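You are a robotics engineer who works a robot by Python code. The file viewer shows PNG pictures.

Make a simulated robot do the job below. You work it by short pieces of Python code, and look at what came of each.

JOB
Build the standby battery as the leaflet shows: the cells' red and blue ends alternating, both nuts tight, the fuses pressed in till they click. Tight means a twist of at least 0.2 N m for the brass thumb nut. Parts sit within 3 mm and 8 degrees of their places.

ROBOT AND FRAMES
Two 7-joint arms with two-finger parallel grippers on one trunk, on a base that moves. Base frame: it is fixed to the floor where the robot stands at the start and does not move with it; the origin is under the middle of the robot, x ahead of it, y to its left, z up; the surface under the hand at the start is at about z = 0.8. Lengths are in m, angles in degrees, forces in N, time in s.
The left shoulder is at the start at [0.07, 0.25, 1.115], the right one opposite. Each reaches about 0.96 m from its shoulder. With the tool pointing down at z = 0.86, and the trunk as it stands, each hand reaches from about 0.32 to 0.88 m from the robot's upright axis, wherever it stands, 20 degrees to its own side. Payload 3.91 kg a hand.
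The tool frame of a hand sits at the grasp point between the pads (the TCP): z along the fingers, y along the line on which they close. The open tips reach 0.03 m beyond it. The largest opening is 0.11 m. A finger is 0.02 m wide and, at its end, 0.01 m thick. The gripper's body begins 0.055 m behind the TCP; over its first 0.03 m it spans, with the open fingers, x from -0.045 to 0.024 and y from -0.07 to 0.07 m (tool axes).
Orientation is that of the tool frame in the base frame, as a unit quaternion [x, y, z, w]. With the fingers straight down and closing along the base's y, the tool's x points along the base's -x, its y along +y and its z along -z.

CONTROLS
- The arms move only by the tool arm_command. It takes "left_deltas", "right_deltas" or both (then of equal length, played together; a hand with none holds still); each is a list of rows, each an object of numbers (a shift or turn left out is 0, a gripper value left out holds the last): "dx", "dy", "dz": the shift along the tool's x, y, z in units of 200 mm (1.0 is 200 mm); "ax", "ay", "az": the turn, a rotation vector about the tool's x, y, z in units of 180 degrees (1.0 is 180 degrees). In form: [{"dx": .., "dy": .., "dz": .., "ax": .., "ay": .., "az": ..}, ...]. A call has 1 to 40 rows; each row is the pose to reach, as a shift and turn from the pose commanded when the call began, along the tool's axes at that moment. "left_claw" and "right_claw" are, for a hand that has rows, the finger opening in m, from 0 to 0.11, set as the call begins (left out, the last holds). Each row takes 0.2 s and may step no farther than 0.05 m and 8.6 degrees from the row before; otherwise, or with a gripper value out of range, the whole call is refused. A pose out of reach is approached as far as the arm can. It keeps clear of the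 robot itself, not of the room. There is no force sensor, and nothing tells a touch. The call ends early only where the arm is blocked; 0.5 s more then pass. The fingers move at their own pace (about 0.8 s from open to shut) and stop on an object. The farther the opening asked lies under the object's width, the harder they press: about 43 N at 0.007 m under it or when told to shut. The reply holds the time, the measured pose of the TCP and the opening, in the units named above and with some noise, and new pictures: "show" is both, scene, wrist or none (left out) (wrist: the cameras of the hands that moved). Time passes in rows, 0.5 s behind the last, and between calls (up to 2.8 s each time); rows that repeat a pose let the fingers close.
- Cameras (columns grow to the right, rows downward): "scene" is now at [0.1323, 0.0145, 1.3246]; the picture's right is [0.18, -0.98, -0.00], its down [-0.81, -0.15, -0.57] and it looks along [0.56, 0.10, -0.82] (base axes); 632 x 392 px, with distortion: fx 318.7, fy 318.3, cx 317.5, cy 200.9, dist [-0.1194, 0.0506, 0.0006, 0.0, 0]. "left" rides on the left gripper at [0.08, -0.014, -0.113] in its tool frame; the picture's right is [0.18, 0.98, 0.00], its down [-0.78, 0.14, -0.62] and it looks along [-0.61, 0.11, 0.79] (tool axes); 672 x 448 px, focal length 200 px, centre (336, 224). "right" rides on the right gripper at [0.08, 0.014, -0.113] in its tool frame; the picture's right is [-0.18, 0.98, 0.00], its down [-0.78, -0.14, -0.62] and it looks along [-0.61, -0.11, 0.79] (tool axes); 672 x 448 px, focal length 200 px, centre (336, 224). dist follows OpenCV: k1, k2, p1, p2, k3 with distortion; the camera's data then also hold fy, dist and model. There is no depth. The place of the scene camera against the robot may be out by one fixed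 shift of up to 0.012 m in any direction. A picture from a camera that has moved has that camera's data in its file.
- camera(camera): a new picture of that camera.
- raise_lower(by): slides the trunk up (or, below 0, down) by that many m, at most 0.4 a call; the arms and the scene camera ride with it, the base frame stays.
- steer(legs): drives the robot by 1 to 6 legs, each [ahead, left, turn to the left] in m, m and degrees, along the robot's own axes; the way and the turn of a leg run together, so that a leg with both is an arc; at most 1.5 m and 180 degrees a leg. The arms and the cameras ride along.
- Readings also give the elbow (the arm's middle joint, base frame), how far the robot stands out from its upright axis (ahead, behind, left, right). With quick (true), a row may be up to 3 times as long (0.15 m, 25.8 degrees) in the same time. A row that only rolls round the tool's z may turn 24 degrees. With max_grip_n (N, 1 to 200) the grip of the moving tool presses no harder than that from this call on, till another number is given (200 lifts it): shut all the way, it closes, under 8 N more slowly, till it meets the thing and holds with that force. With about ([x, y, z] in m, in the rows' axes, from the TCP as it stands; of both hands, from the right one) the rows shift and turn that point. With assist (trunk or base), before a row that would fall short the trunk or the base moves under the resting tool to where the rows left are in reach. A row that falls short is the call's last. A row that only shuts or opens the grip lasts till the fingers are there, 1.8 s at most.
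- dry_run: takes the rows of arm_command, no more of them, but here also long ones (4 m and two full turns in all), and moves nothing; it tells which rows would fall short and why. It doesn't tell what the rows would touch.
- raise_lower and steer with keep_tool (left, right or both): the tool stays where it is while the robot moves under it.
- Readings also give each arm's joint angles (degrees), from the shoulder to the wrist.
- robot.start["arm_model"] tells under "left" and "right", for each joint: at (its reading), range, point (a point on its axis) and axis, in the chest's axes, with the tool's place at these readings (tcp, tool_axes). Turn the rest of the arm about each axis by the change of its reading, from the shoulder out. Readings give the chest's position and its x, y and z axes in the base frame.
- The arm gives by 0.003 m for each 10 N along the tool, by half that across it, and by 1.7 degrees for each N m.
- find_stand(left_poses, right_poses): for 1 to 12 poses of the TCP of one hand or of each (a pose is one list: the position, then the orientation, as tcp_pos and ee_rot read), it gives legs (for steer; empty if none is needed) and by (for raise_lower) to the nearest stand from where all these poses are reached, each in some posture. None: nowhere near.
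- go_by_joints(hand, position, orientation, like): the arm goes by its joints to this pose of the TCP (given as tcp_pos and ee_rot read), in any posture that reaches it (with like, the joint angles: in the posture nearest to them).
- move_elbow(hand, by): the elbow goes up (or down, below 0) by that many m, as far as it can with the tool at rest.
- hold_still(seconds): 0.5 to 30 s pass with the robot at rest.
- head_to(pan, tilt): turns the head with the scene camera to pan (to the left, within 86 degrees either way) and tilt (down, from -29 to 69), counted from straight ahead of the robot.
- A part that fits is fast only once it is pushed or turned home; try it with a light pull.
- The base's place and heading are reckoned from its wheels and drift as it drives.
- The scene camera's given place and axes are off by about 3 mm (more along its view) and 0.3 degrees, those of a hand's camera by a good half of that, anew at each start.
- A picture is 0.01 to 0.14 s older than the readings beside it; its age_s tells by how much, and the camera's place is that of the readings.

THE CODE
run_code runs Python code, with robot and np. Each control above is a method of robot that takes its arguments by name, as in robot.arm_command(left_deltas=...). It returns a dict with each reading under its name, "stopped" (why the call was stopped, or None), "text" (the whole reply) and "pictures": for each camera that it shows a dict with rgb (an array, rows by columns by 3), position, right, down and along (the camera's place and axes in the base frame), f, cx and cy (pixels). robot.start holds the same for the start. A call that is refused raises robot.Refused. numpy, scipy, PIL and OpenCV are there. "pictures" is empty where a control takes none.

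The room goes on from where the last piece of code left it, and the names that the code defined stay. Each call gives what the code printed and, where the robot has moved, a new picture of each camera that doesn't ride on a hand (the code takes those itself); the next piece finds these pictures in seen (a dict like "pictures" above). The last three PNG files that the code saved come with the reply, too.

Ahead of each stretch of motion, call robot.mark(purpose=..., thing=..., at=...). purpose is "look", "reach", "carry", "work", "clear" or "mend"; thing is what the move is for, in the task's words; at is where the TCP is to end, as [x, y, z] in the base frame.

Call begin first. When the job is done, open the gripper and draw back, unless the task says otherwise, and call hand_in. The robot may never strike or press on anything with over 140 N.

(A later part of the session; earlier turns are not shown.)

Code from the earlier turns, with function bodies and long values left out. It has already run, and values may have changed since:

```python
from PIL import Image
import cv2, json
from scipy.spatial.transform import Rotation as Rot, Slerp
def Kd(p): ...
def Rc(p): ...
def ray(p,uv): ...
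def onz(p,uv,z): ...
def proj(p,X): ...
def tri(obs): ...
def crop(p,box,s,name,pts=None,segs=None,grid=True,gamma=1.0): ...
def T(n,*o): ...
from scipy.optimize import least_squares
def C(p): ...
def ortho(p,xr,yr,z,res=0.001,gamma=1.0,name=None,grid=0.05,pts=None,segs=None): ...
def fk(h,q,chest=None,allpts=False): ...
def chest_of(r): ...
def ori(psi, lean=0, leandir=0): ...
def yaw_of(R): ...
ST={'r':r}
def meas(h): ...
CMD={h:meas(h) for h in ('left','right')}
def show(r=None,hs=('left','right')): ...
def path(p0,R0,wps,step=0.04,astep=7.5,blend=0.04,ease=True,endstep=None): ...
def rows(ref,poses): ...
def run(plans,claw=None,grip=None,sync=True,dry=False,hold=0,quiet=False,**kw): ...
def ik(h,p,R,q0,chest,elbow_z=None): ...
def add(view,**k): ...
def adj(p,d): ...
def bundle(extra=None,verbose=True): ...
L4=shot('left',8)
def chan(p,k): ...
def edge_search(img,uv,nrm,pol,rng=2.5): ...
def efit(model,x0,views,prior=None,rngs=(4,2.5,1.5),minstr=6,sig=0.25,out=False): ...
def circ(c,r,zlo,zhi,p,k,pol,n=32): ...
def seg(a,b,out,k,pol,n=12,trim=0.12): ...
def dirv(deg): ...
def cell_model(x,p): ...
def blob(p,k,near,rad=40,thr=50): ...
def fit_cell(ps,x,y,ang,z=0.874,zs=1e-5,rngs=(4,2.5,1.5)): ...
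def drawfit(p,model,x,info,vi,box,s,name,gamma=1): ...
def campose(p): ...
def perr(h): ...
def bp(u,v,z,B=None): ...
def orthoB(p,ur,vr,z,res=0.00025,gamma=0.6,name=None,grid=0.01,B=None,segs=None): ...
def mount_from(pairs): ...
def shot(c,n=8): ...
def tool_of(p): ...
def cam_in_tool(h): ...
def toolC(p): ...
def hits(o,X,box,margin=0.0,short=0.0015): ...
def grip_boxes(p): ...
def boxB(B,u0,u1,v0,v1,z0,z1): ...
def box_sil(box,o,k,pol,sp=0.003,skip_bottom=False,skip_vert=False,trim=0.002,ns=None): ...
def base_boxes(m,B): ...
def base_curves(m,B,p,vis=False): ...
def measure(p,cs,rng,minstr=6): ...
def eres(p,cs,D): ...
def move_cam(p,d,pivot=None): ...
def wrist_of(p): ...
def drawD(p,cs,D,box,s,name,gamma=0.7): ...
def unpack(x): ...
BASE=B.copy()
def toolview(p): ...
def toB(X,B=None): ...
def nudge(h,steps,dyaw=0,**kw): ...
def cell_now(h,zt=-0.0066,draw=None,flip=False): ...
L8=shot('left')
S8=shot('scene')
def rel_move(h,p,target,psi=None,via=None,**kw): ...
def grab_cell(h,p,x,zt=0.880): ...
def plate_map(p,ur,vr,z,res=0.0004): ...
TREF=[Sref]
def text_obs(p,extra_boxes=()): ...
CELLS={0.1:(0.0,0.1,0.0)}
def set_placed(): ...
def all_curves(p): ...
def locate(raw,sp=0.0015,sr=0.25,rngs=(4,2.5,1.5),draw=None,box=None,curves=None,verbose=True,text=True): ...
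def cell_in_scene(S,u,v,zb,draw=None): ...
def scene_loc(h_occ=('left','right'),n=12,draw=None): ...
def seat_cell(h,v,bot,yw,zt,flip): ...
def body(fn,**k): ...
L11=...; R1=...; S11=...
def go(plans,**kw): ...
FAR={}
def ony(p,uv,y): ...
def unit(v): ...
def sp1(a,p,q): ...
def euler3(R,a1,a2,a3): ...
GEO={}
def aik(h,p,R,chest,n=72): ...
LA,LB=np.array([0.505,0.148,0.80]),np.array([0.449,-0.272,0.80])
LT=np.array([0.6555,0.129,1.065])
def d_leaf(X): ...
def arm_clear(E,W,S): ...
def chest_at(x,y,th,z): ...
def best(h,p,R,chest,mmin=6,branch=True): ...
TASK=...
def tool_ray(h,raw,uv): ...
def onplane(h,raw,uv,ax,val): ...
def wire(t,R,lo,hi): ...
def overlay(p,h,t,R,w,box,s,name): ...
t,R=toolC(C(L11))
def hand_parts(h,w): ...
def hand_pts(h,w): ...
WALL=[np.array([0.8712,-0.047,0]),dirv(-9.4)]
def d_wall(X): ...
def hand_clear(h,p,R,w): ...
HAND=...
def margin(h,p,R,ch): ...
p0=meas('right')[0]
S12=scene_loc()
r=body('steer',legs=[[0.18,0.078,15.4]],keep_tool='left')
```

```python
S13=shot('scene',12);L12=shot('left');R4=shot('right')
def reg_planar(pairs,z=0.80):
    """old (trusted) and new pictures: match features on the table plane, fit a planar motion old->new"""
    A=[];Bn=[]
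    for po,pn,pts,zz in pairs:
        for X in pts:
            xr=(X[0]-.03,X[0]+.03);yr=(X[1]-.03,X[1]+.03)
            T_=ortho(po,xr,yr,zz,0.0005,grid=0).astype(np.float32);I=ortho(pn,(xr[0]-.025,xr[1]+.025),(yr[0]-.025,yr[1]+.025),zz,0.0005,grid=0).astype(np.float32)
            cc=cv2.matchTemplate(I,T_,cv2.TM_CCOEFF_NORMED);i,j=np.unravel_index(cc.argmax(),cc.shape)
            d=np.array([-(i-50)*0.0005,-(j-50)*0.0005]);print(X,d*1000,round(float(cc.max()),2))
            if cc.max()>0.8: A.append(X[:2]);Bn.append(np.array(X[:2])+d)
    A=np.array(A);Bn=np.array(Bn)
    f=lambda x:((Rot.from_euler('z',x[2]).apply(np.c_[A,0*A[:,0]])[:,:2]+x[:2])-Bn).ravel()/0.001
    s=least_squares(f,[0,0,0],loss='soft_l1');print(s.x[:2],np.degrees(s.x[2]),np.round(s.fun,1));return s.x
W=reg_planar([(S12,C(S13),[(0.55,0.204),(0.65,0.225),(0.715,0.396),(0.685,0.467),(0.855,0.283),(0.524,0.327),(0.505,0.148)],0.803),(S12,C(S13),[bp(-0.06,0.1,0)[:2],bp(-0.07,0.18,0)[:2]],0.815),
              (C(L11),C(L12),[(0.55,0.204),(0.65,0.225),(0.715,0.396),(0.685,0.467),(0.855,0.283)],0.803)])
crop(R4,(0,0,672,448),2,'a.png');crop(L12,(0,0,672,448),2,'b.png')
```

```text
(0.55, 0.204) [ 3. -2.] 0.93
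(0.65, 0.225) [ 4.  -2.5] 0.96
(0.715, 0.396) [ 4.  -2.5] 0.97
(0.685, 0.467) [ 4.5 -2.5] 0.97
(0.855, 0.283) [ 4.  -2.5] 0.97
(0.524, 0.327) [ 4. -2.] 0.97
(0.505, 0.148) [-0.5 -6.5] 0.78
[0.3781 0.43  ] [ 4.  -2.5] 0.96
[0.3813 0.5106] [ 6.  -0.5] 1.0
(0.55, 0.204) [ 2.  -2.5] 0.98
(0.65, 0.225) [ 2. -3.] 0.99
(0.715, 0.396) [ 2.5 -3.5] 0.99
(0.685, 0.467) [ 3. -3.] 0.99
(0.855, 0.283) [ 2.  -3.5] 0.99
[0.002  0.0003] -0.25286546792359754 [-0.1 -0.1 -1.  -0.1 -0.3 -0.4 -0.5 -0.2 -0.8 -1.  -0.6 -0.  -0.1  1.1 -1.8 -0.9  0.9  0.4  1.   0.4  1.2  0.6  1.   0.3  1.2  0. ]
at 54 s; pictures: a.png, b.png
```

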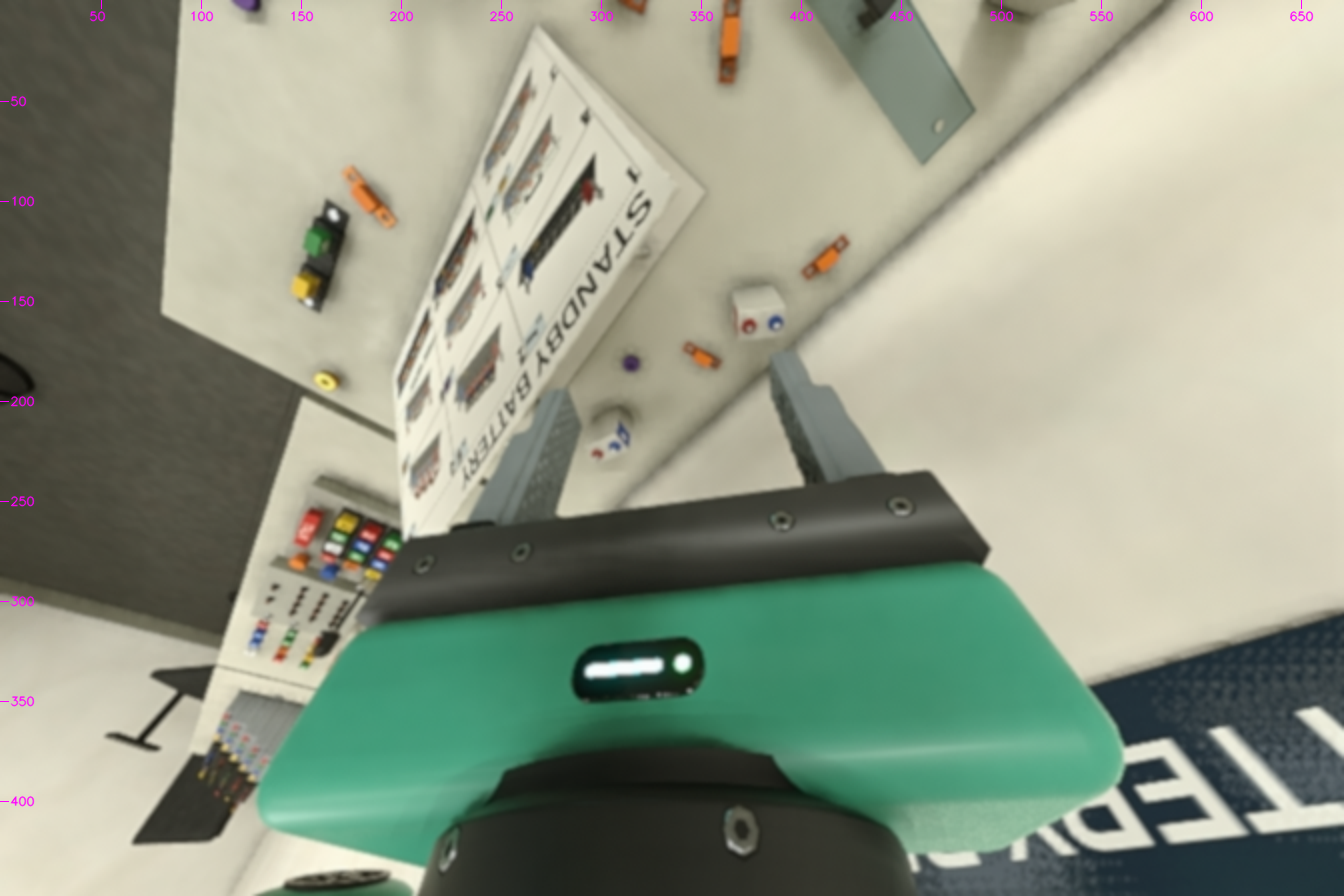

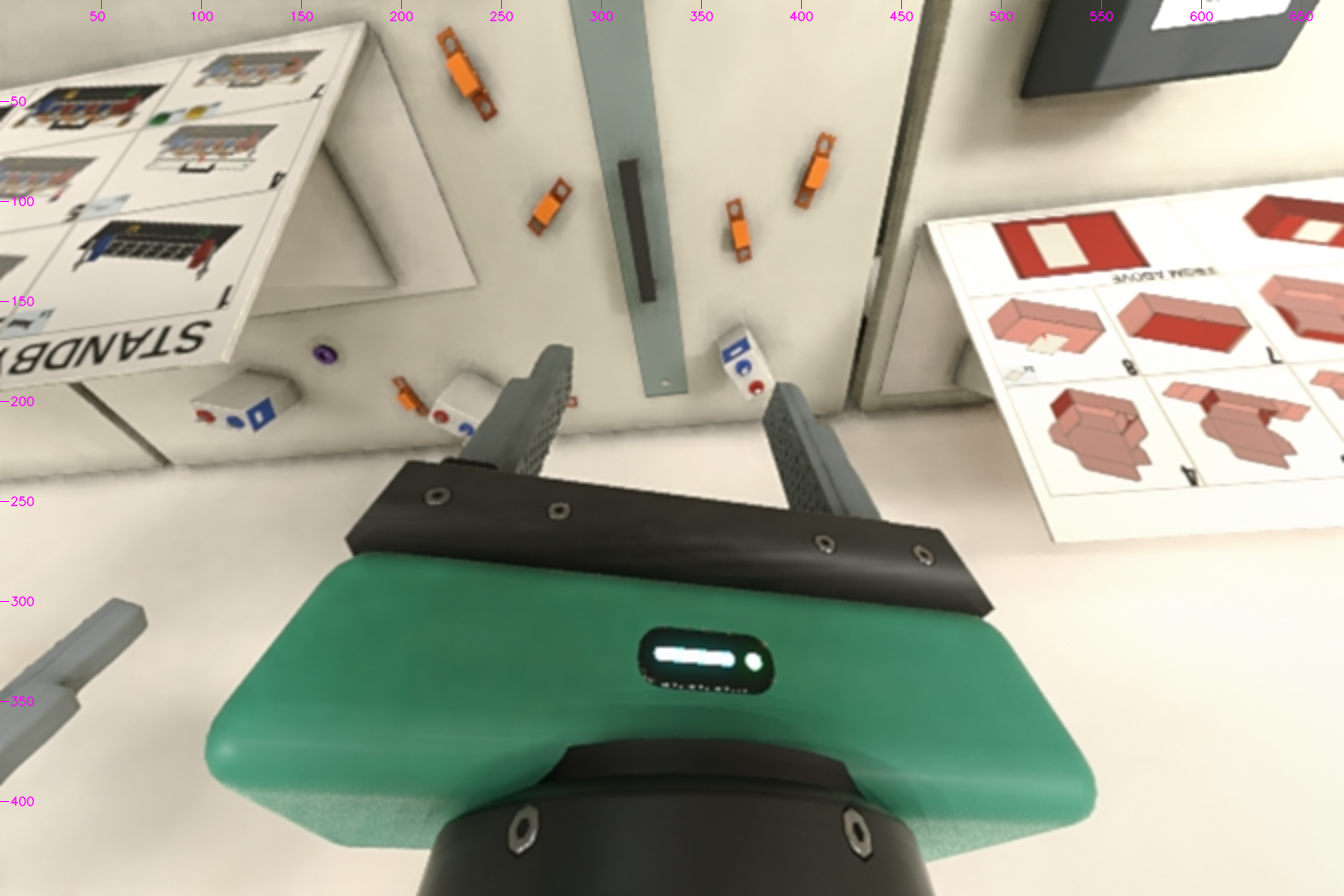

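```python
def apply_shift(W):
    global LA,LB,LT
    Rz=Rot.from_euler('z',W[2]);t=np.r_[W[:2],0];f=lambda X:Rz.apply(X)+t
    BASE[:2]=f(np.r_[BASE[:2],0])[:2];BASE[2]+=np.degrees(W[2]);LA,LB,LT=f(LA),f(LB),f(LT);WALL[0]=f(WALL[0]);WALL[1]=Rz.apply(WALL[1])
    TREF[0]=shiftpic(TREF[0],W);set_placed()
    for k in LOC: LOC[k]=np.r_[f(np.r_[LOC[k][:2],0])[:2],LOC[k][2]+np.degrees(W[2])]
def shiftpic(p,W): return move_cam(p,np.r_[W[:2],0,0,0,W[2]],np.zeros(3))
LOC=dict(FAR);LOC.update(a=np.array([0.552,0.204,10.]),b=np.array([0.651,0.225,-58.]),c=np.array([0.716,0.396,3.]),d=np.array([0.685,0.467,-30.]),e=np.array([0.398,-0.064,-32.]),f=np.array([0.846,0.142,74.5]),g=np.array([0.795,-0.028,2.]),
  sp1=np.array([0.29,0.04,0]),sp2=np.array([0.7194,-0.084,0]),n1=np.array([0.378,-0.324,0]),n2=np.array([0.578,-0.343,0]),fg=np.array([0.364,-0.130,-9.]),fy=np.array([0.354,-0.189,-9.]),cov=np.array([0.6896,0.3046,-7.5]))
W1=W.copy();apply_shift(W);print(BASE)
Sl=scene_loc()
Lc,Rc4=C(L12),C(R4)
for n,o in dict(Er=[(Lc,(221,208.3)),(Rc4,(374.7,163))],Fr=[(Lc,(102.7,208)),(Rc4,(299,227))],sp2=[(Lc,(162,177.5)),(Rc4,(315.7,181.5))],
   signBL=[(C(S13),(427,68)),(shiftpic(C(S11),W1),(297,19))],LT=[(Lc,(114,180)),(Rc4,(337,88)),(C(S13),(412,221))],LTR=[(Rc4,(206,266)),(shiftpic(C(S11),W1),(494,184))]).items():
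    X,e=tri(o);print(n,X,e,'wall',d_wall(X),'leaf',d_leaf(X))
for uv in [(312,250),(350,212),(400,164),(450,120),(500,76),(560,24)]:
    X=onz(Rc4,uv,0.8);print(X,d_wall(X))
for n in 'EF': LOC[n]=fit_cell([Rc4,Lc] if n=='F' else [Rc4],*LOC[n])[0][:3]
LOC['B']=fit_cell([Lc,Sl],*LOC['B'])[0][:3]
def predict(h,wps,w=0.08,**kw):
    ch=chest_of(ST['r']);q=np.array(ST['r'][h+'_joint angles']);S=ch[0]+ch[1]@GEO[h]['P'][1]
    for p_,R_ in path(*meas(h),wps,**kw):
        q,e,el=ik(h,p_,R_,q,ch);print(np.round(p_,3),np.round(q),round(e),np.round(el,2),'arm',round(1000*arm_clear(el,p_+R_.apply([0,0,-.19]),S)[0]),'hand',hand_clear(h,p_,R_,w))
xE=LOC['E'];xB=LOC['B']
planR=[((xE[0]-0.015,xE[1],1.10),ori(xE[2]-90)),((xE[0],xE[1],0.99),None),((xE[0],xE[1],0.925),None)]
predict('right',planR+[((xE[0],xE[1],0.88),None)])
crop(R4,(280,100,460,260),7,'a.png')
```

```text
[ 0.4244  0.32   -9.6385]
locate [ 0.8 -1.   1. ] [ 0.02  0.1  -0.07] 137 med 0.22 text [(-0.1, -0.2), (-0.4, -0.5), (-0.2, -0.3)]
Er [0.8003 0.0459 0.8712] [array([-0.1, -0.2]), array([0.2, 0.1])] wall 0.08782358192315255 leaf 0.22811669263967982
Fr [ 0.7333 -0.2021  0.8717] [array([0.2, 0.2]), array([-0.2, -0.1])] wall 0.11232496776657953 leaf 0.19963726954200656
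sp2 [ 0.7213 -0.091   0.8039] [array([-0.1, -0.1]), array([0.1, 0.1])] wall 0.14276143650745565 leaf 0.2098263151847102
signBL [0.9149 0.2018 1.2217] [array([-0.5,  0.5]), array([ 0.3, -0.5])] wall 0.0009477907932827097 leaf 0.31056521981139573
LT [0.6555 0.1256 1.0615] [array([-3.5, -1.6]), array([1. , 5.9]), array([-2.4, -0.1])] wall 0.24394099525757099 leaf 0.00036945396673794946
LTR [ 0.5929 -0.2775  1.0463] [array([ 0.4, 12.6]), array([-8.9,  8.1])] wall 0.2380618710524698 leaf 0.0011318125256069911
[ 0.8315 -0.3316  0.8   ] -0.006231803592312213
[ 0.856  -0.1284  0.8   ] 0.003646061823957253
[0.8829 0.0609 0.8   ] 0.008860080034367841
[0.9093 0.1947 0.8   ] 0.005361895747986018
[0.9298 0.2994 0.8   ] 0.002627394057688974
[0.9504 0.3978 0.8   ] -0.0011368441993850566
cell [ 0.8084  0.0548 38.7246  0.874   0.0076] 58 0.08
cell [ 0.7381 -0.1849 59.2644  0.874   0.0072] 129 0.24
cell [   0.8375    0.3764 -160.5355    0.874     0.0076] 119 0.24
[0.7   0.068 1.169] [ 75.  44. -75. 116. -98.  99. -45.] 0 [ 0.65 -0.3   1.31] arm 188 hand (74, 136)
[0.729 0.064 1.147] [  74.   44.  -76.  111. -100.   96.  -49.] 0 [ 0.65 -0.3   1.3 ] arm 181 hand (65, 107)
[0.758 0.06  1.126] [  73.   43.  -77.  106. -102.   94.  -53.] 0 [ 0.65 -0.29  1.29] arm 174 hand (74, 77)
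[0.784 0.056 1.101] [  71.   43.  -78.  101. -104.   92.  -57.] 0 [ 0.65 -0.29  1.29] arm 166 hand (93, 51)
[0.798 0.055 1.067] [  69.   42.  -79.   97. -106.   88.  -59.] 0 [ 0.65 -0.28  1.27] arm 153 hand (103, 37)
[0.803 0.055 1.031] [  67.   41.  -81.   94. -108.   85.  -61.] 0 [ 0.65 -0.28  1.26] arm 138 hand (99, 32)
[0.807 0.055 0.995] [  64.   39.  -82.   91. -110.   82.  -62.] 0 [ 0.64 -0.27  1.24] arm 123 hand (89, 28)
[0.808 0.055 0.958] [  62.   38.  -83.   87. -112.   79.  -63.] 0 [ 0.64 -0.27  1.23] arm 108 hand (84, 26)
[0.808 0.055 0.922] [  60.   37.  -84.   84. -113.   75.  -64.] 0 [ 0.64 -0.26  1.21] arm 91 hand (84, 26)
[0.808 0.055 0.893] [  58.   35.  -85.   80. -114.   73.  -65.] 0 [ 0.63 -0.25  1.2 ] arm 76 hand (90, 26)
[0.808 0.055 0.88 ] [  57.   34.  -85.   79. -115.   72.  -66.] 0 [ 0.63 -0.25  1.2 ] arm 69 hand (95, 26)
at 54 s; pictures: a.png
```

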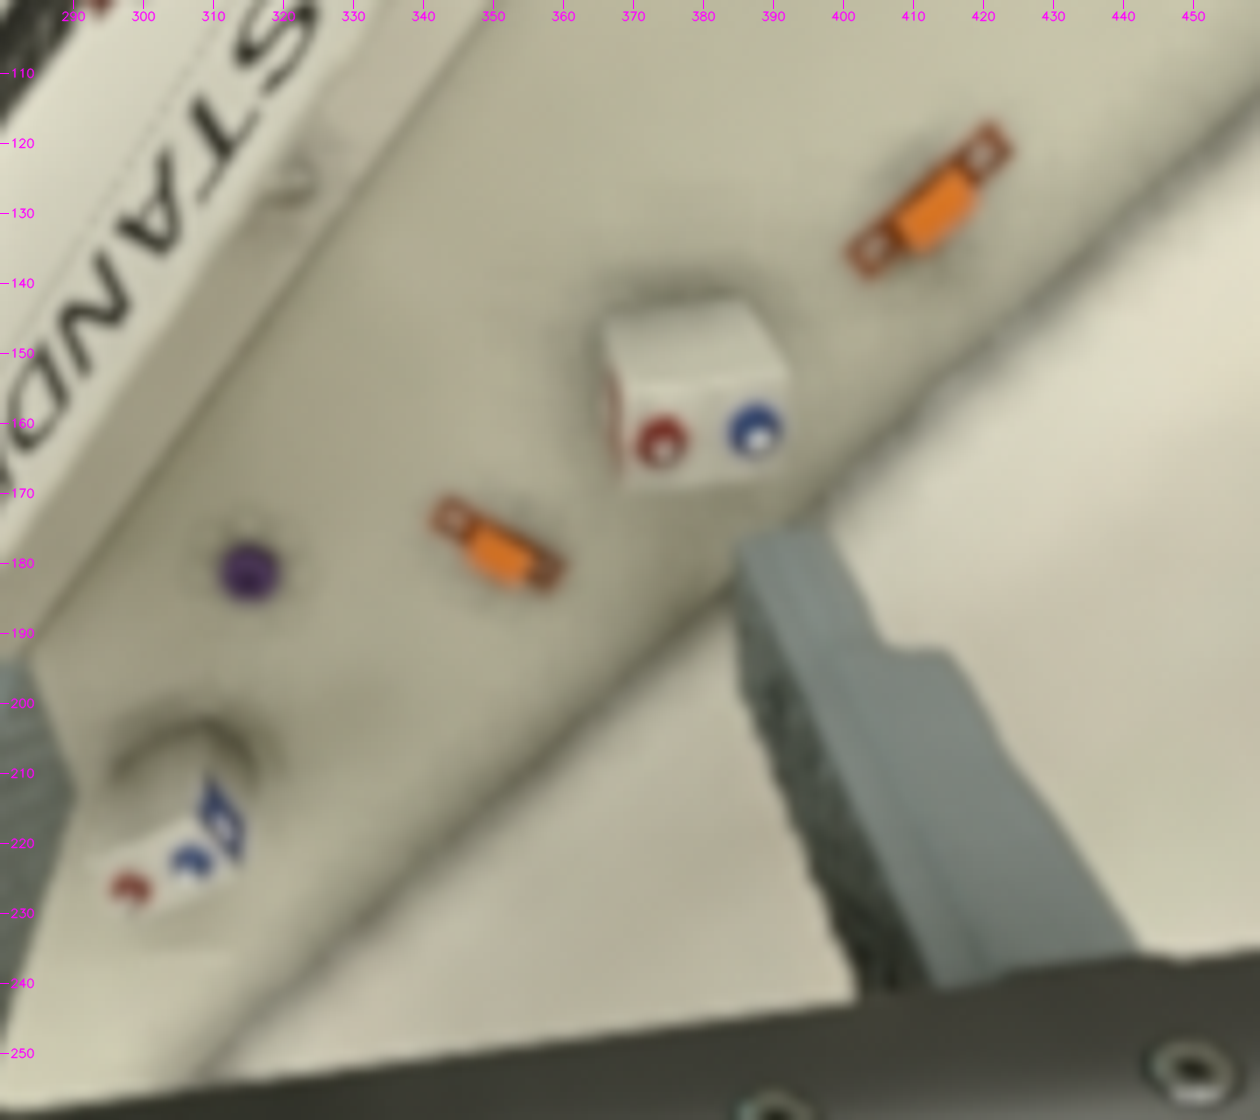

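```python
robot.mark(purpose='reach',thing='fourth and fifth cells',at=[xB[0],xB[1],0.88])
planL=[((xB[0]-0.01,xB[1],1.0),ori(xB[2]+90)),((xB[0],xB[1],0.96),None),((xB[0],xB[1],0.925),None)]
r=go({'left':planL,'right':planR})
def now_clear(h):
    r=ST['r'];ch=chest_of(r);P_,R_,pts=fk(h,r[h+'_joint angles'],ch,True);t,R=meas(h)
    print(h,'arm',round(1000*arm_clear(pts[3],pts[5],pts[1])[0]),'hand',hand_clear(h,t,R,r[h+'_width']))
now_clear('right')
L13=shot('left');R5=shot('right')
xB,_=fit_cell([C(L13)],*LOC['B']);xE,_=fit_cell([C(R5)],*LOC['E'])
fit_cell([C(L13)],*LOC['B'],zs=.01);fit_cell([C(R5)],*LOC['E'],zs=.01)
crop(L13,(0,0,672,448),2,'a.png');crop(R5,(0,0,672,448),2,'b.png')
```

```text
left [0.8361, 0.3784, 0.9241] yaw -70.72 z [-0.0028 -0.0005 -1.    ] w 0.0798 q [68.7, 10.9, -92.0, 49.9, 77.4, -72.0, -44.7] elb [0.5062, 0.5137, 1.2366]
right [0.8108, 0.0565, 0.9222] yaw -51.44 z [-0.0019  0.0053 -1.    ] w 0.0796 q [59.2, 36.6, -83.2, 84.3, -113.7, 75.7, -64.1] elb [0.6336, -0.262, 1.2125]
t 57.5 base [0.1644, 0.1035, 15.5] chest [0.1725, 0.1019, 1.3801]
  err mm [-1.4   1.95 -0.9 ] deg [-0.03  0.16 -0.18] 10 rows
  err mm [ 2.44  1.66 -2.8 ] deg [ 0.31  0.11 -0.16] 10 rows
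["left joints allow a turn about the tool's z of: [120.0, -220.0]", "right joints allow a turn about the tool's z of: [270.0, -110.0]"]
right arm 90 hand (87, 24)
cell [   0.8359    0.3752 -160.5923    0.874     0.0081] 64 0.1
cell [ 0.8066  0.055  38.3977  0.874   0.0079] 59 0.14
cell [   0.8357    0.3756 -160.6118    0.8749    0.0081] 64 0.08
cell [ 0.8061  0.0558 38.4438  0.8759  0.0079] 60 0.06
at 58 s; pictures: scene, a.png, b.png
```

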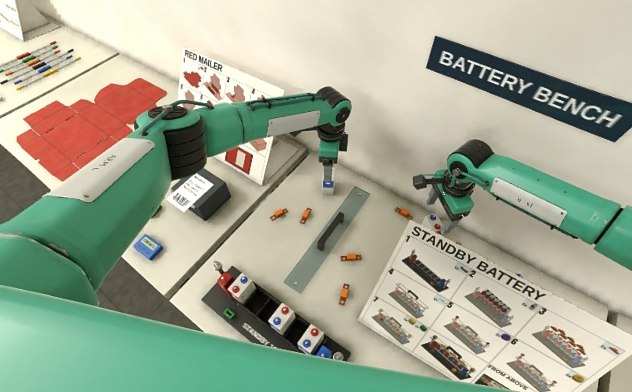

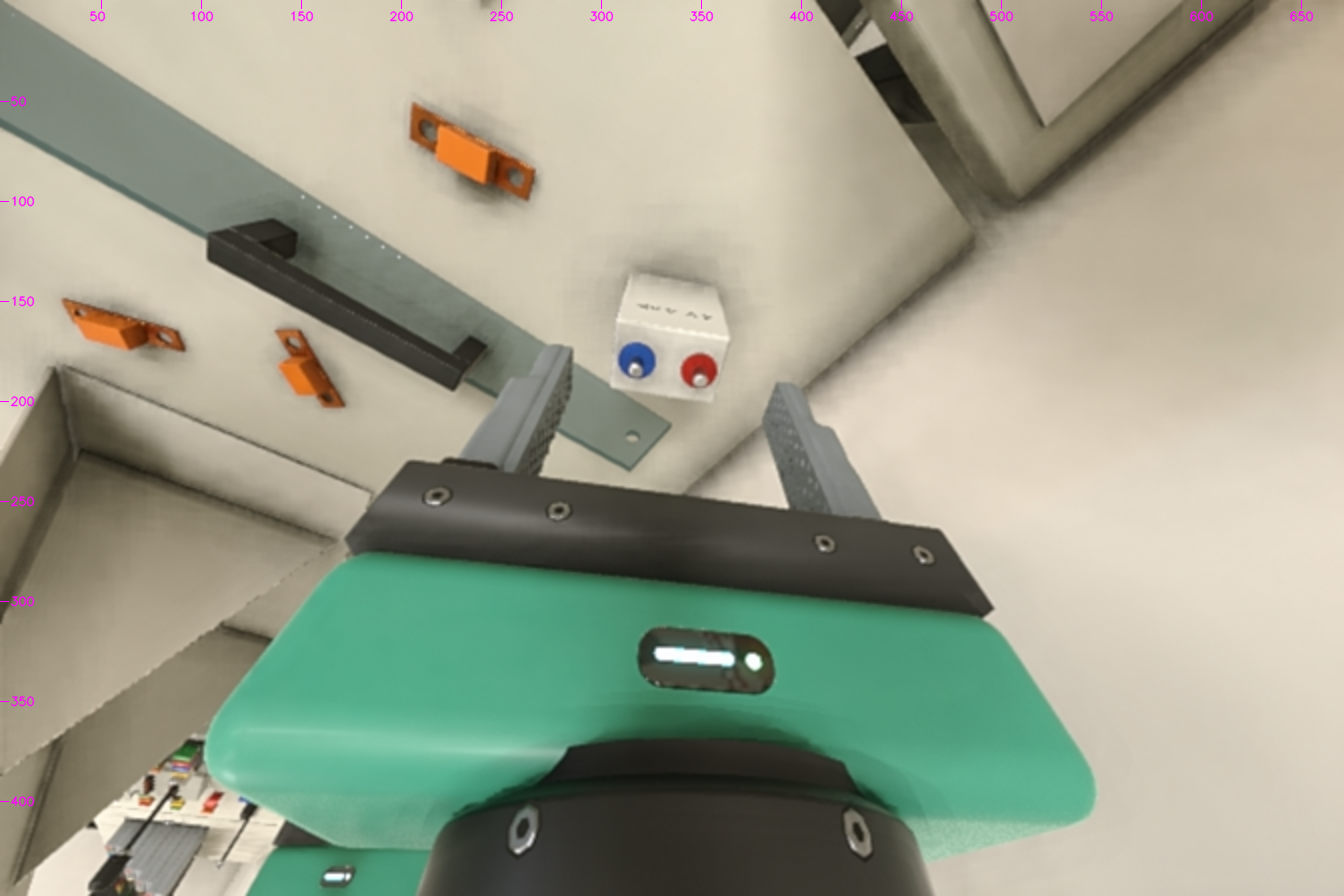

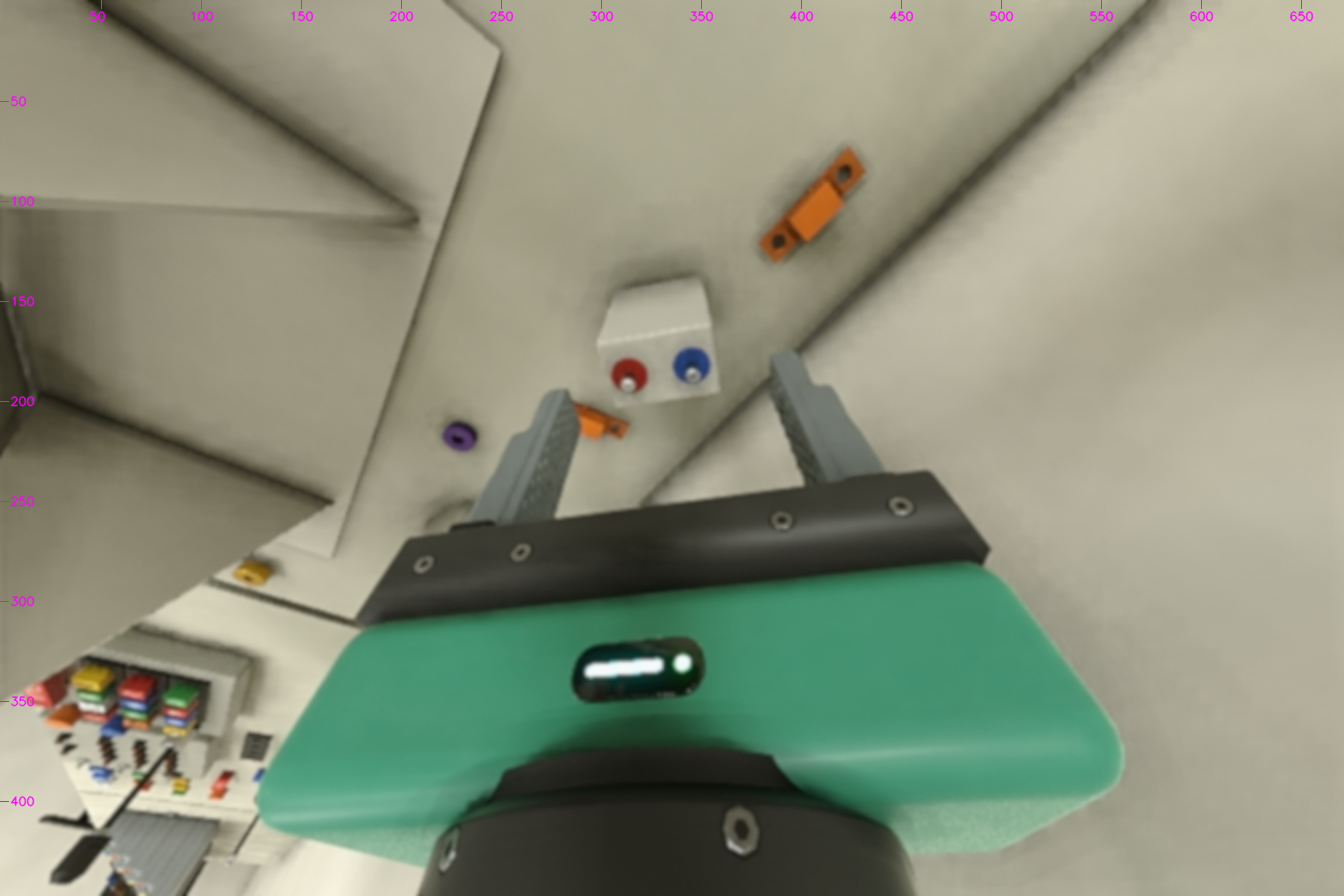

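```python
def rel_plan(h,p,target,psi=None,via=None):
    t,R=toolC(p);c,Rcm=CMD[h]
    if psi is not None: psi=min([psi+180*k for k in range(-3,4)],key=lambda a:abs(a-yaw_of(R)))
    R2=Rcm if psi is None else Rot.from_euler('z',psi-yaw_of(R),degrees=True)*Rcm
    d=np.array(target)-t
    return [(c+d,R2)] if via is None else [(c+np.r_[d[:2],d[2]*via],R2),(c+d,R2)]
def descend(plans,**kw):
    e0={h:meas(h)[0]-CMD[h][0] for h in plans}
    r=go(plans,sync=False,**kw)
    e={h:np.linalg.norm(meas(h)[0]-CMD[h][0]-e0[h]) for h in plans}
    if max(e.values())>0.004 or r['stopped']: raise RuntimeError('not reached %s'%e)
    return r
descend({'left':rel_plan('left',C(L13),(0.8358,0.3754,0.880),xB[2]-90,0.4),'right':rel_plan('right',C(R5),(0.8063,0.0555,0.881),xE[2]-90,0.4)},step=0.02)
r=run({'left':[],'right':[]},claw={'left':0.038,'right':0.038},sync=False,quiet=True);print(r['left_width'],r['right_width'])
now_clear('right')
a=shot('left');b=shot('right')
hB,_=fit_cell([toolview(a)],0,0,180,z=-0.006,zs=.01);hE,_=fit_cell([toolview(b)],0,0,0,z=-0.006,zs=.01)
Image.fromarray(np.hstack([crop(a,(250,130,430,260),4,None),crop(b,(250,130,430,260),4,None)])).save('a.png')
for n,o in dict(g1=[(C(R5),(208,109)),(C(L12),(199,141))],g2=[(C(R5),(166,250.5)),(C(R5),(166,250.5))]).items(): print(n,onz(o[0][0],o[0][1],0.803))
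print(onz(C(R5),(250,25),0.803),onz(C(R5),(166,278),0.803))
```

```text
left [0.836, 0.3746, 0.8785] yaw -70.72 z [-0.0028 -0.0005 -1.    ] w 0.0798 q [65.5, 7.6, -93.4, 42.7, 77.7, -67.9, -47.8] elb [0.5098, 0.4893, 1.2131]
right [0.8056, 0.0554, 0.8815] yaw -51.44 z [-0.0019  0.0053 -1.    ] w 0.0796 q [56.3, 34.9, -84.4, 80.5, -115.5, 71.9, -65.0] elb [0.6271, -0.2497, 1.1955]
t 58.8 base [0.1644, 0.1035, 15.5] chest [0.1724, 0.1024, 1.3815]
  err mm [ 0.44 -0.34 -1.58] deg [-0.03  0.16 -0.34] 4 rows
  err mm [ 1.22  1.88 -0.74] deg [0.31 0.11 0.03] 4 rows
["left joints allow a turn about the tool's z of: [120.0, -220.0]", "right joints allow a turn about the tool's z of: [270.0, -110.0]"]
["left joints allow a turn about the tool's z of: [120.0, -220.0]", "right joints allow a turn about the tool's z of: [270.0, -110.0]"]
0.0494 0.0495
right arm 69 hand (94, 27)
cell [ -0.0001   0.0013 179.6183  -0.0041   0.0081] 54 0.09
cell [ 0.     -0.0006 -0.0036 -0.006   0.0079] 55 0.1
g1 [0.6729 0.0394 0.803 ]
g2 [ 0.6393 -0.2101  0.803 ]
[0.6956 0.1215 0.803 ] [ 0.6408 -0.2912  0.803 ]
at 60 s; pictures: scene, a.png
```

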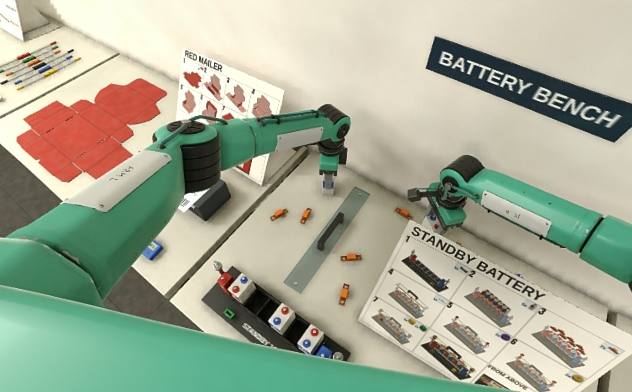

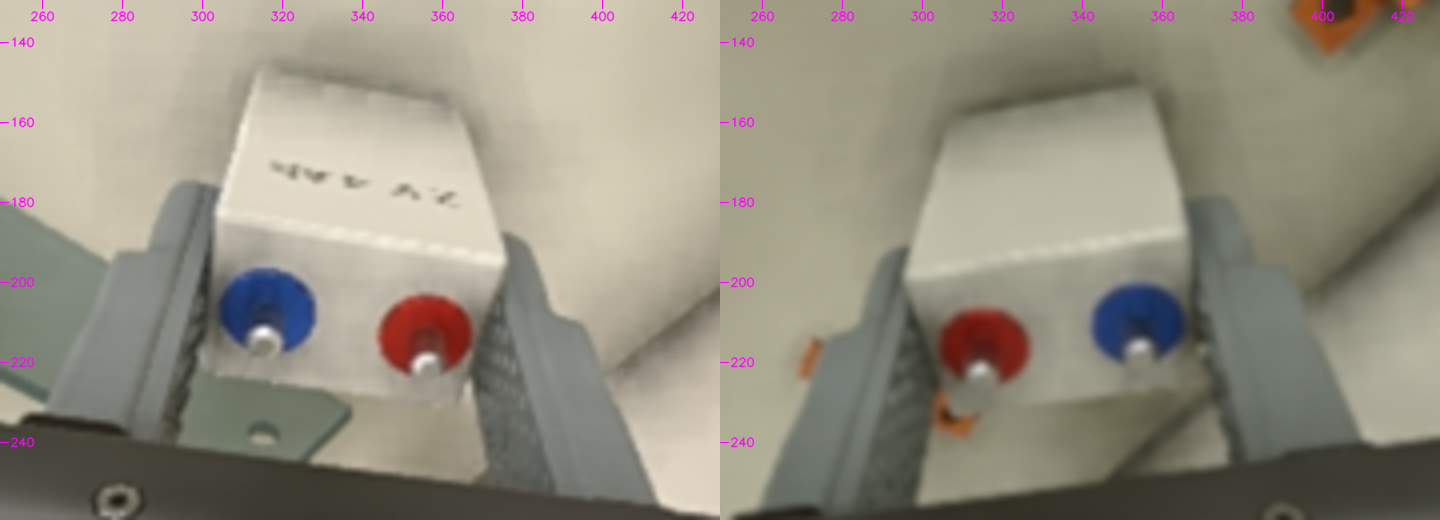

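```python
robot.mark(purpose='carry',thing='fourth cell',at=list(bp(0,0.06,0.89)))
p0=meas('left')[0];p1=meas('right')[0]
planL=[((p0[0]-0.005,p0[1],0.95),meas('left')[1]),((0.7,0.38,0.995),None),(bp(0,0.06,0.995),ori(BASE[2]-90)),(bp(0,0.06,0.932),None)]
planR=[((p1[0],p1[1],0.95),meas('right')[1]),((0.785,0.085,1.06),ori(-60))]
r=go({'left':planL,'right':planR},blend=0.04)
top,bot,yw,p=cell_now('left',zt=-0.0043,flip=True,draw='a.png')
c1=bp(0,0.1,0);x1,_=fit_cell([p],c1[0],c1[1],BASE[2],z=0.8857,zs=0.01);print(toB([x1[0],x1[1],x1[3]]))
```

```text
left [0.4323, 0.3786, 0.9309] yaw -99.49 z [-0.0028  0.0002 -1.    ] w 0.0494 q [61.6, 50.0, -109.4, 128.8, 48.0, -72.5, -25.7] elb [0.3185, 0.7115, 1.2477]
right [0.7854, 0.0846, 1.0605] yaw -60.00 z [ 0.002   0.0035 -1.    ] w 0.0495 q [67.5, 38.4, -78.3, 97.7, -107.8, 89.5, -47.2] elb [0.6538, -0.2647, 1.2626]
t 63.8 base [0.1644, 0.1035, 15.5] chest [0.1718, 0.1034, 1.3831]
  err mm [-2.12 -0.52 -1.1 ] deg [0.01 0.16 0.14] 15 rows
  err mm [ 0.4 -0.4  0.5] deg [ 0.2  -0.11 -0.  ] 15 rows
["left joints allow a turn about the tool's z of: [170.0, -290.0]", "right joints allow a turn about the tool's z of: [230.0, -120.0]"]
locate [ 1.3 -0.7 -1.8] [0.02 0.14 0.07] 76 med 0.16 text [(-0.2, 0.0)]
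in hand [-0.02  1.11 -4.34] 179.65 top [-0.0001  0.0603  0.9248] bottom [-0.0005  0.0603  0.8508] yaw -0.1
cell [ 0.4411  0.4188 -9.7144  0.8842  0.0082] 65 0.06
[-0.      0.1002  0.8842]
at 64 s; pictures: scene, a.png
```

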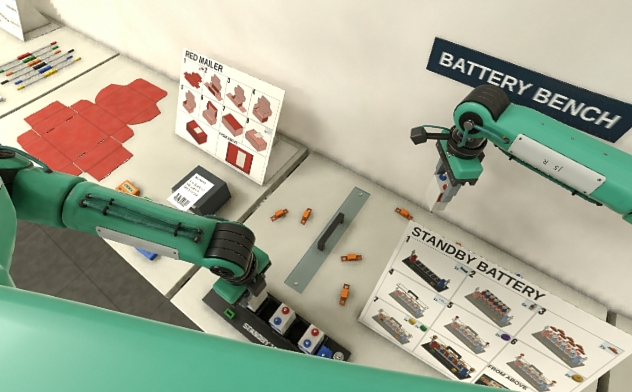

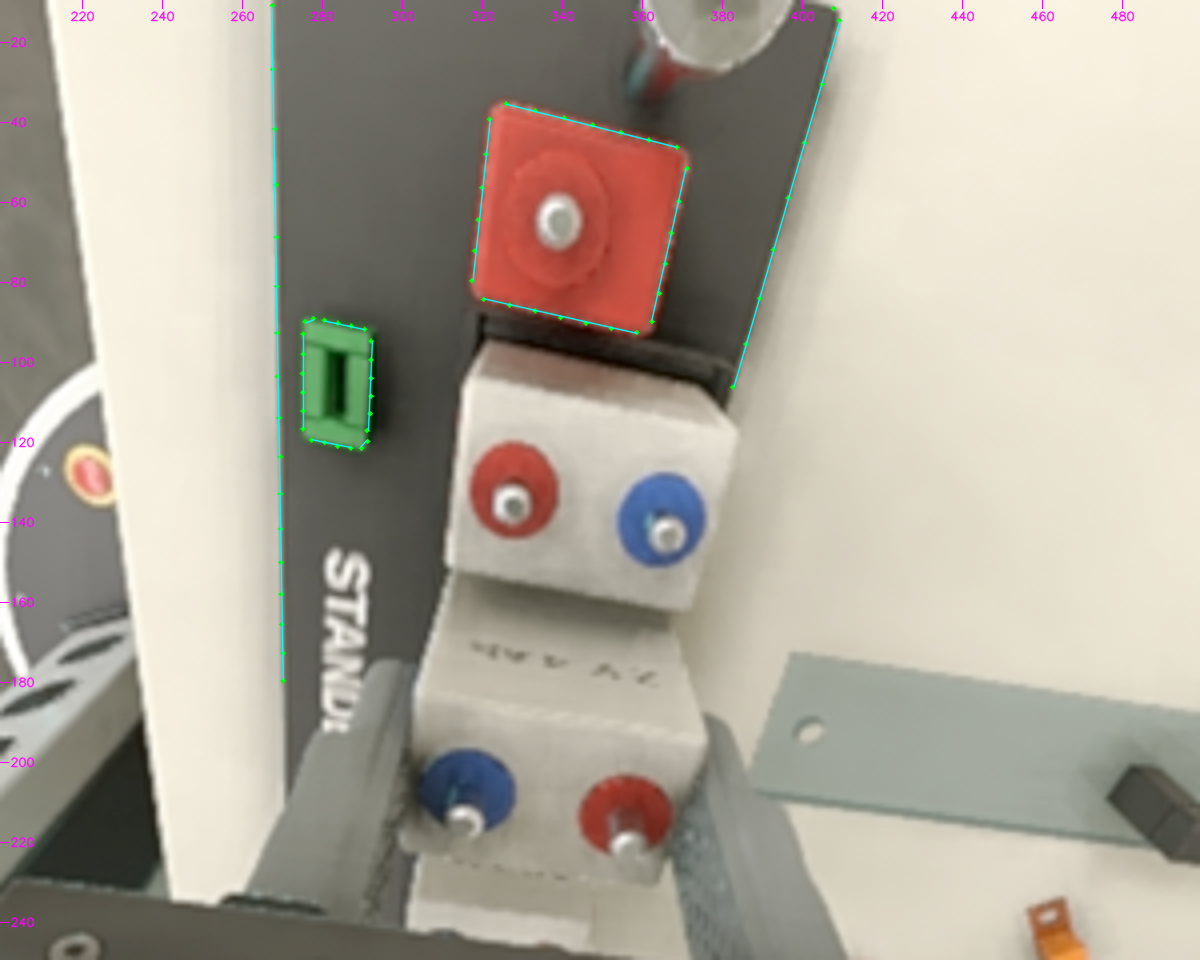

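```python
top,bot,yw=seat_cell('left',0.06,bot,yw,-0.0043,True)
```

```text
left [0.4327, 0.3781, 0.89] yaw -99.49 z [ 0.0013 -0.0015 -1.    ] w 0.0494 q [57.8, 48.3, -110.4, 123.8, 44.1, -69.1, -26.1] elb [0.3166, 0.7001, 1.2273]
t 65.2 base [0.1644, 0.1035, 15.5] chest [0.1716, 0.1034, 1.3831]
  err mm [-2.2 -0.6 -1.8] deg [-0.09 -0.07  0.05] 5 rows
["left joints allow a turn about the tool's z of: [170.0, -290.0]"]
locate [ 0.8 -0.8 -0.8] [-0.04  0.16  0.04] 72 med 0.2 text []
in hand [-0.07  1.2  -4.16] 179.68 top [-0.0001  0.06    0.8853] bottom [-0.      0.06    0.8113] yaw -0.11
at 65 s; pictures: scene, a.png
```

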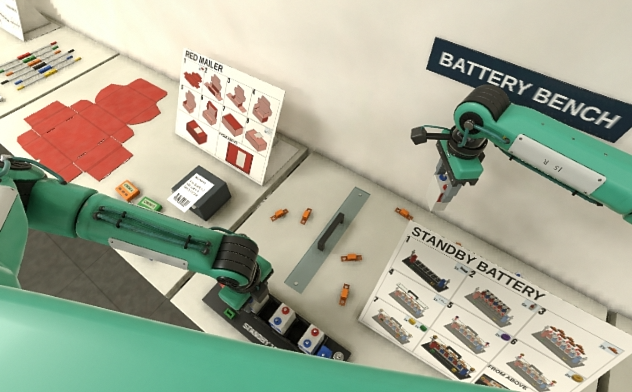

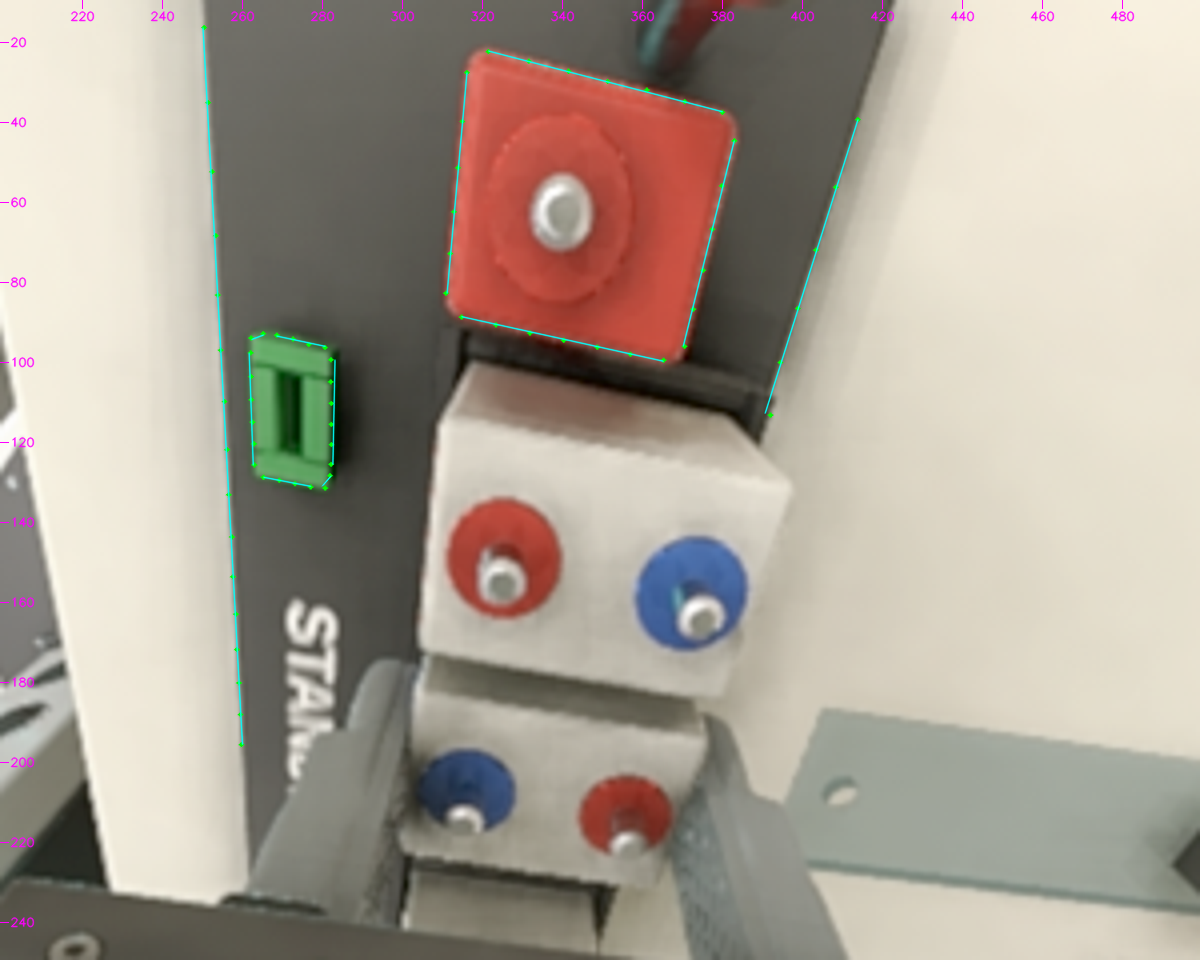

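```python
CELLS[0.06]=(0,0.06,0);set_placed()
robot.mark(purpose='clear',thing='fourth cell',at=list(bp(0,0.06,0.97)))
r=run({'left':[]},claw={'left':0.066},sync=False,quiet=True)
p0=meas('left')[0];xd=LOC['d']
robot.mark(purpose='reach',thing='first link',at=[xd[0],xd[1],0.833])
r=go({'left':[((p0[0],p0[1],0.975),meas('left')[1]),((xd[0]-0.03,xd[1]-0.01,0.96),ori(xd[2])),((xd[0],xd[1],0.875),None)]},blend=0.05)
L14=shot('left',12)
crop(L14,(260,110,420,240),8,'a.png')
planR=[((0.72,0.235,1.075),None),((0.52,0.29,1.04),None),(bp(0,0.02,1.0),ori(BASE[2]-90)),(bp(0,0.02,0.932),None)]
predict('right',planR,w=0.05)
```

```text
["left joints allow a turn about the tool's z of: [170.0, -290.0]"]
left [0.6903, 0.4669, 0.8745] yaw -30.13 z [-0.0019  0.0005 -1.    ] w 0.0655 q [60.3, 34.8, -91.8, 80.2, 67.9, -68.0, 4.8] elb [0.3963, 0.6424, 1.2158]
t 69.2 base [0.1644, 0.1035, 15.5] chest [0.1736, 0.1023, 1.3816]
  err mm [ 1.26  2.65 -0.5 ] deg [0.03 0.11 0.12] 15 rows
["left joints allow a turn about the tool's z of: [180.0, -220.0]"]
[0.777 0.104 1.062] [  68.   36.  -78.   97. -108.   90.  -43.] 0 [ 0.66 -0.25  1.26] arm 139 hand (81, 62)
[0.761 0.14  1.066] [  68.   31.  -79.   97. -109.   92.  -37.] 0 [ 0.67 -0.22  1.25] arm 136 hand (63, 83)
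[0.745 0.176 1.069] [  68.   27.  -79.   96. -109.   93.  -30.] 0 [ 0.67 -0.19  1.25] arm 132 hand (60, 104)
[0.729 0.212 1.072] [  68.   22.  -79.   94. -110.   94.  -24.] 0 [ 0.68 -0.15  1.24] arm 128 hand (74, 126)
[0.7   0.238 1.071] [  67.   18.  -79.   95. -111.   95.  -16.] 0 [ 0.68 -0.13  1.24] arm 119 hand (93, 158)
[0.663 0.251 1.065] [  66.   16.  -80.   99. -113.   96.   -8.] 0 [ 0.67 -0.12  1.22] arm 106 hand (98, 197)
[0.625 0.261 1.058] [  64.   14.  -81.  102. -114.   97.    1.] 0 [ 0.67 -0.11  1.21] arm 92 hand (108, 236)
[0.588 0.271 1.052] [  62.   12.  -82.  104. -116.   98.    8.] 0 [ 0.66 -0.09  1.2 ] arm 76 hand (123, 275)
[0.55  0.282 1.045] [  60.    9.  -83.  106. -118.   99.   16.] 0 [ 0.65 -0.07  1.18] arm 61 hand (147, 314)
[0.514 0.295 1.036] [  58.    6.  -85.  107. -121.  100.   23.] 0 [ 0.64 -0.05  1.17] arm 45 hand (165, 353)
[0.481 0.311 1.023] [  55.    2.  -86.  106. -123.  101.   29.] 0 [ 0.62 -0.03  1.15] arm 31 hand (186, 389)
[0.448 0.329 1.008] [  53.   -2.  -88.  104. -126.  101.   35.] 0 [ 0.6  -0.    1.14] arm 25 hand (209, 425)
[0.429 0.339 0.977] [  50.   -4.  -91.  101. -129.   98.   37.] 0 [0.58 0.01 1.13] arm 23 hand (216, 447)
[0.428 0.34  0.946] [  48.   -4.  -93.   98. -131.   95.   36.] 0 [0.58 0.   1.12] arm 22 hand (207, 448)
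[0.428 0.34  0.932] [  48.   -4.  -94.   96. -132.   94.   35.] 0 [ 0.57 -0.    1.11] arm 21 hand (204, 448)
at 69 s; pictures: scene, a.png
```

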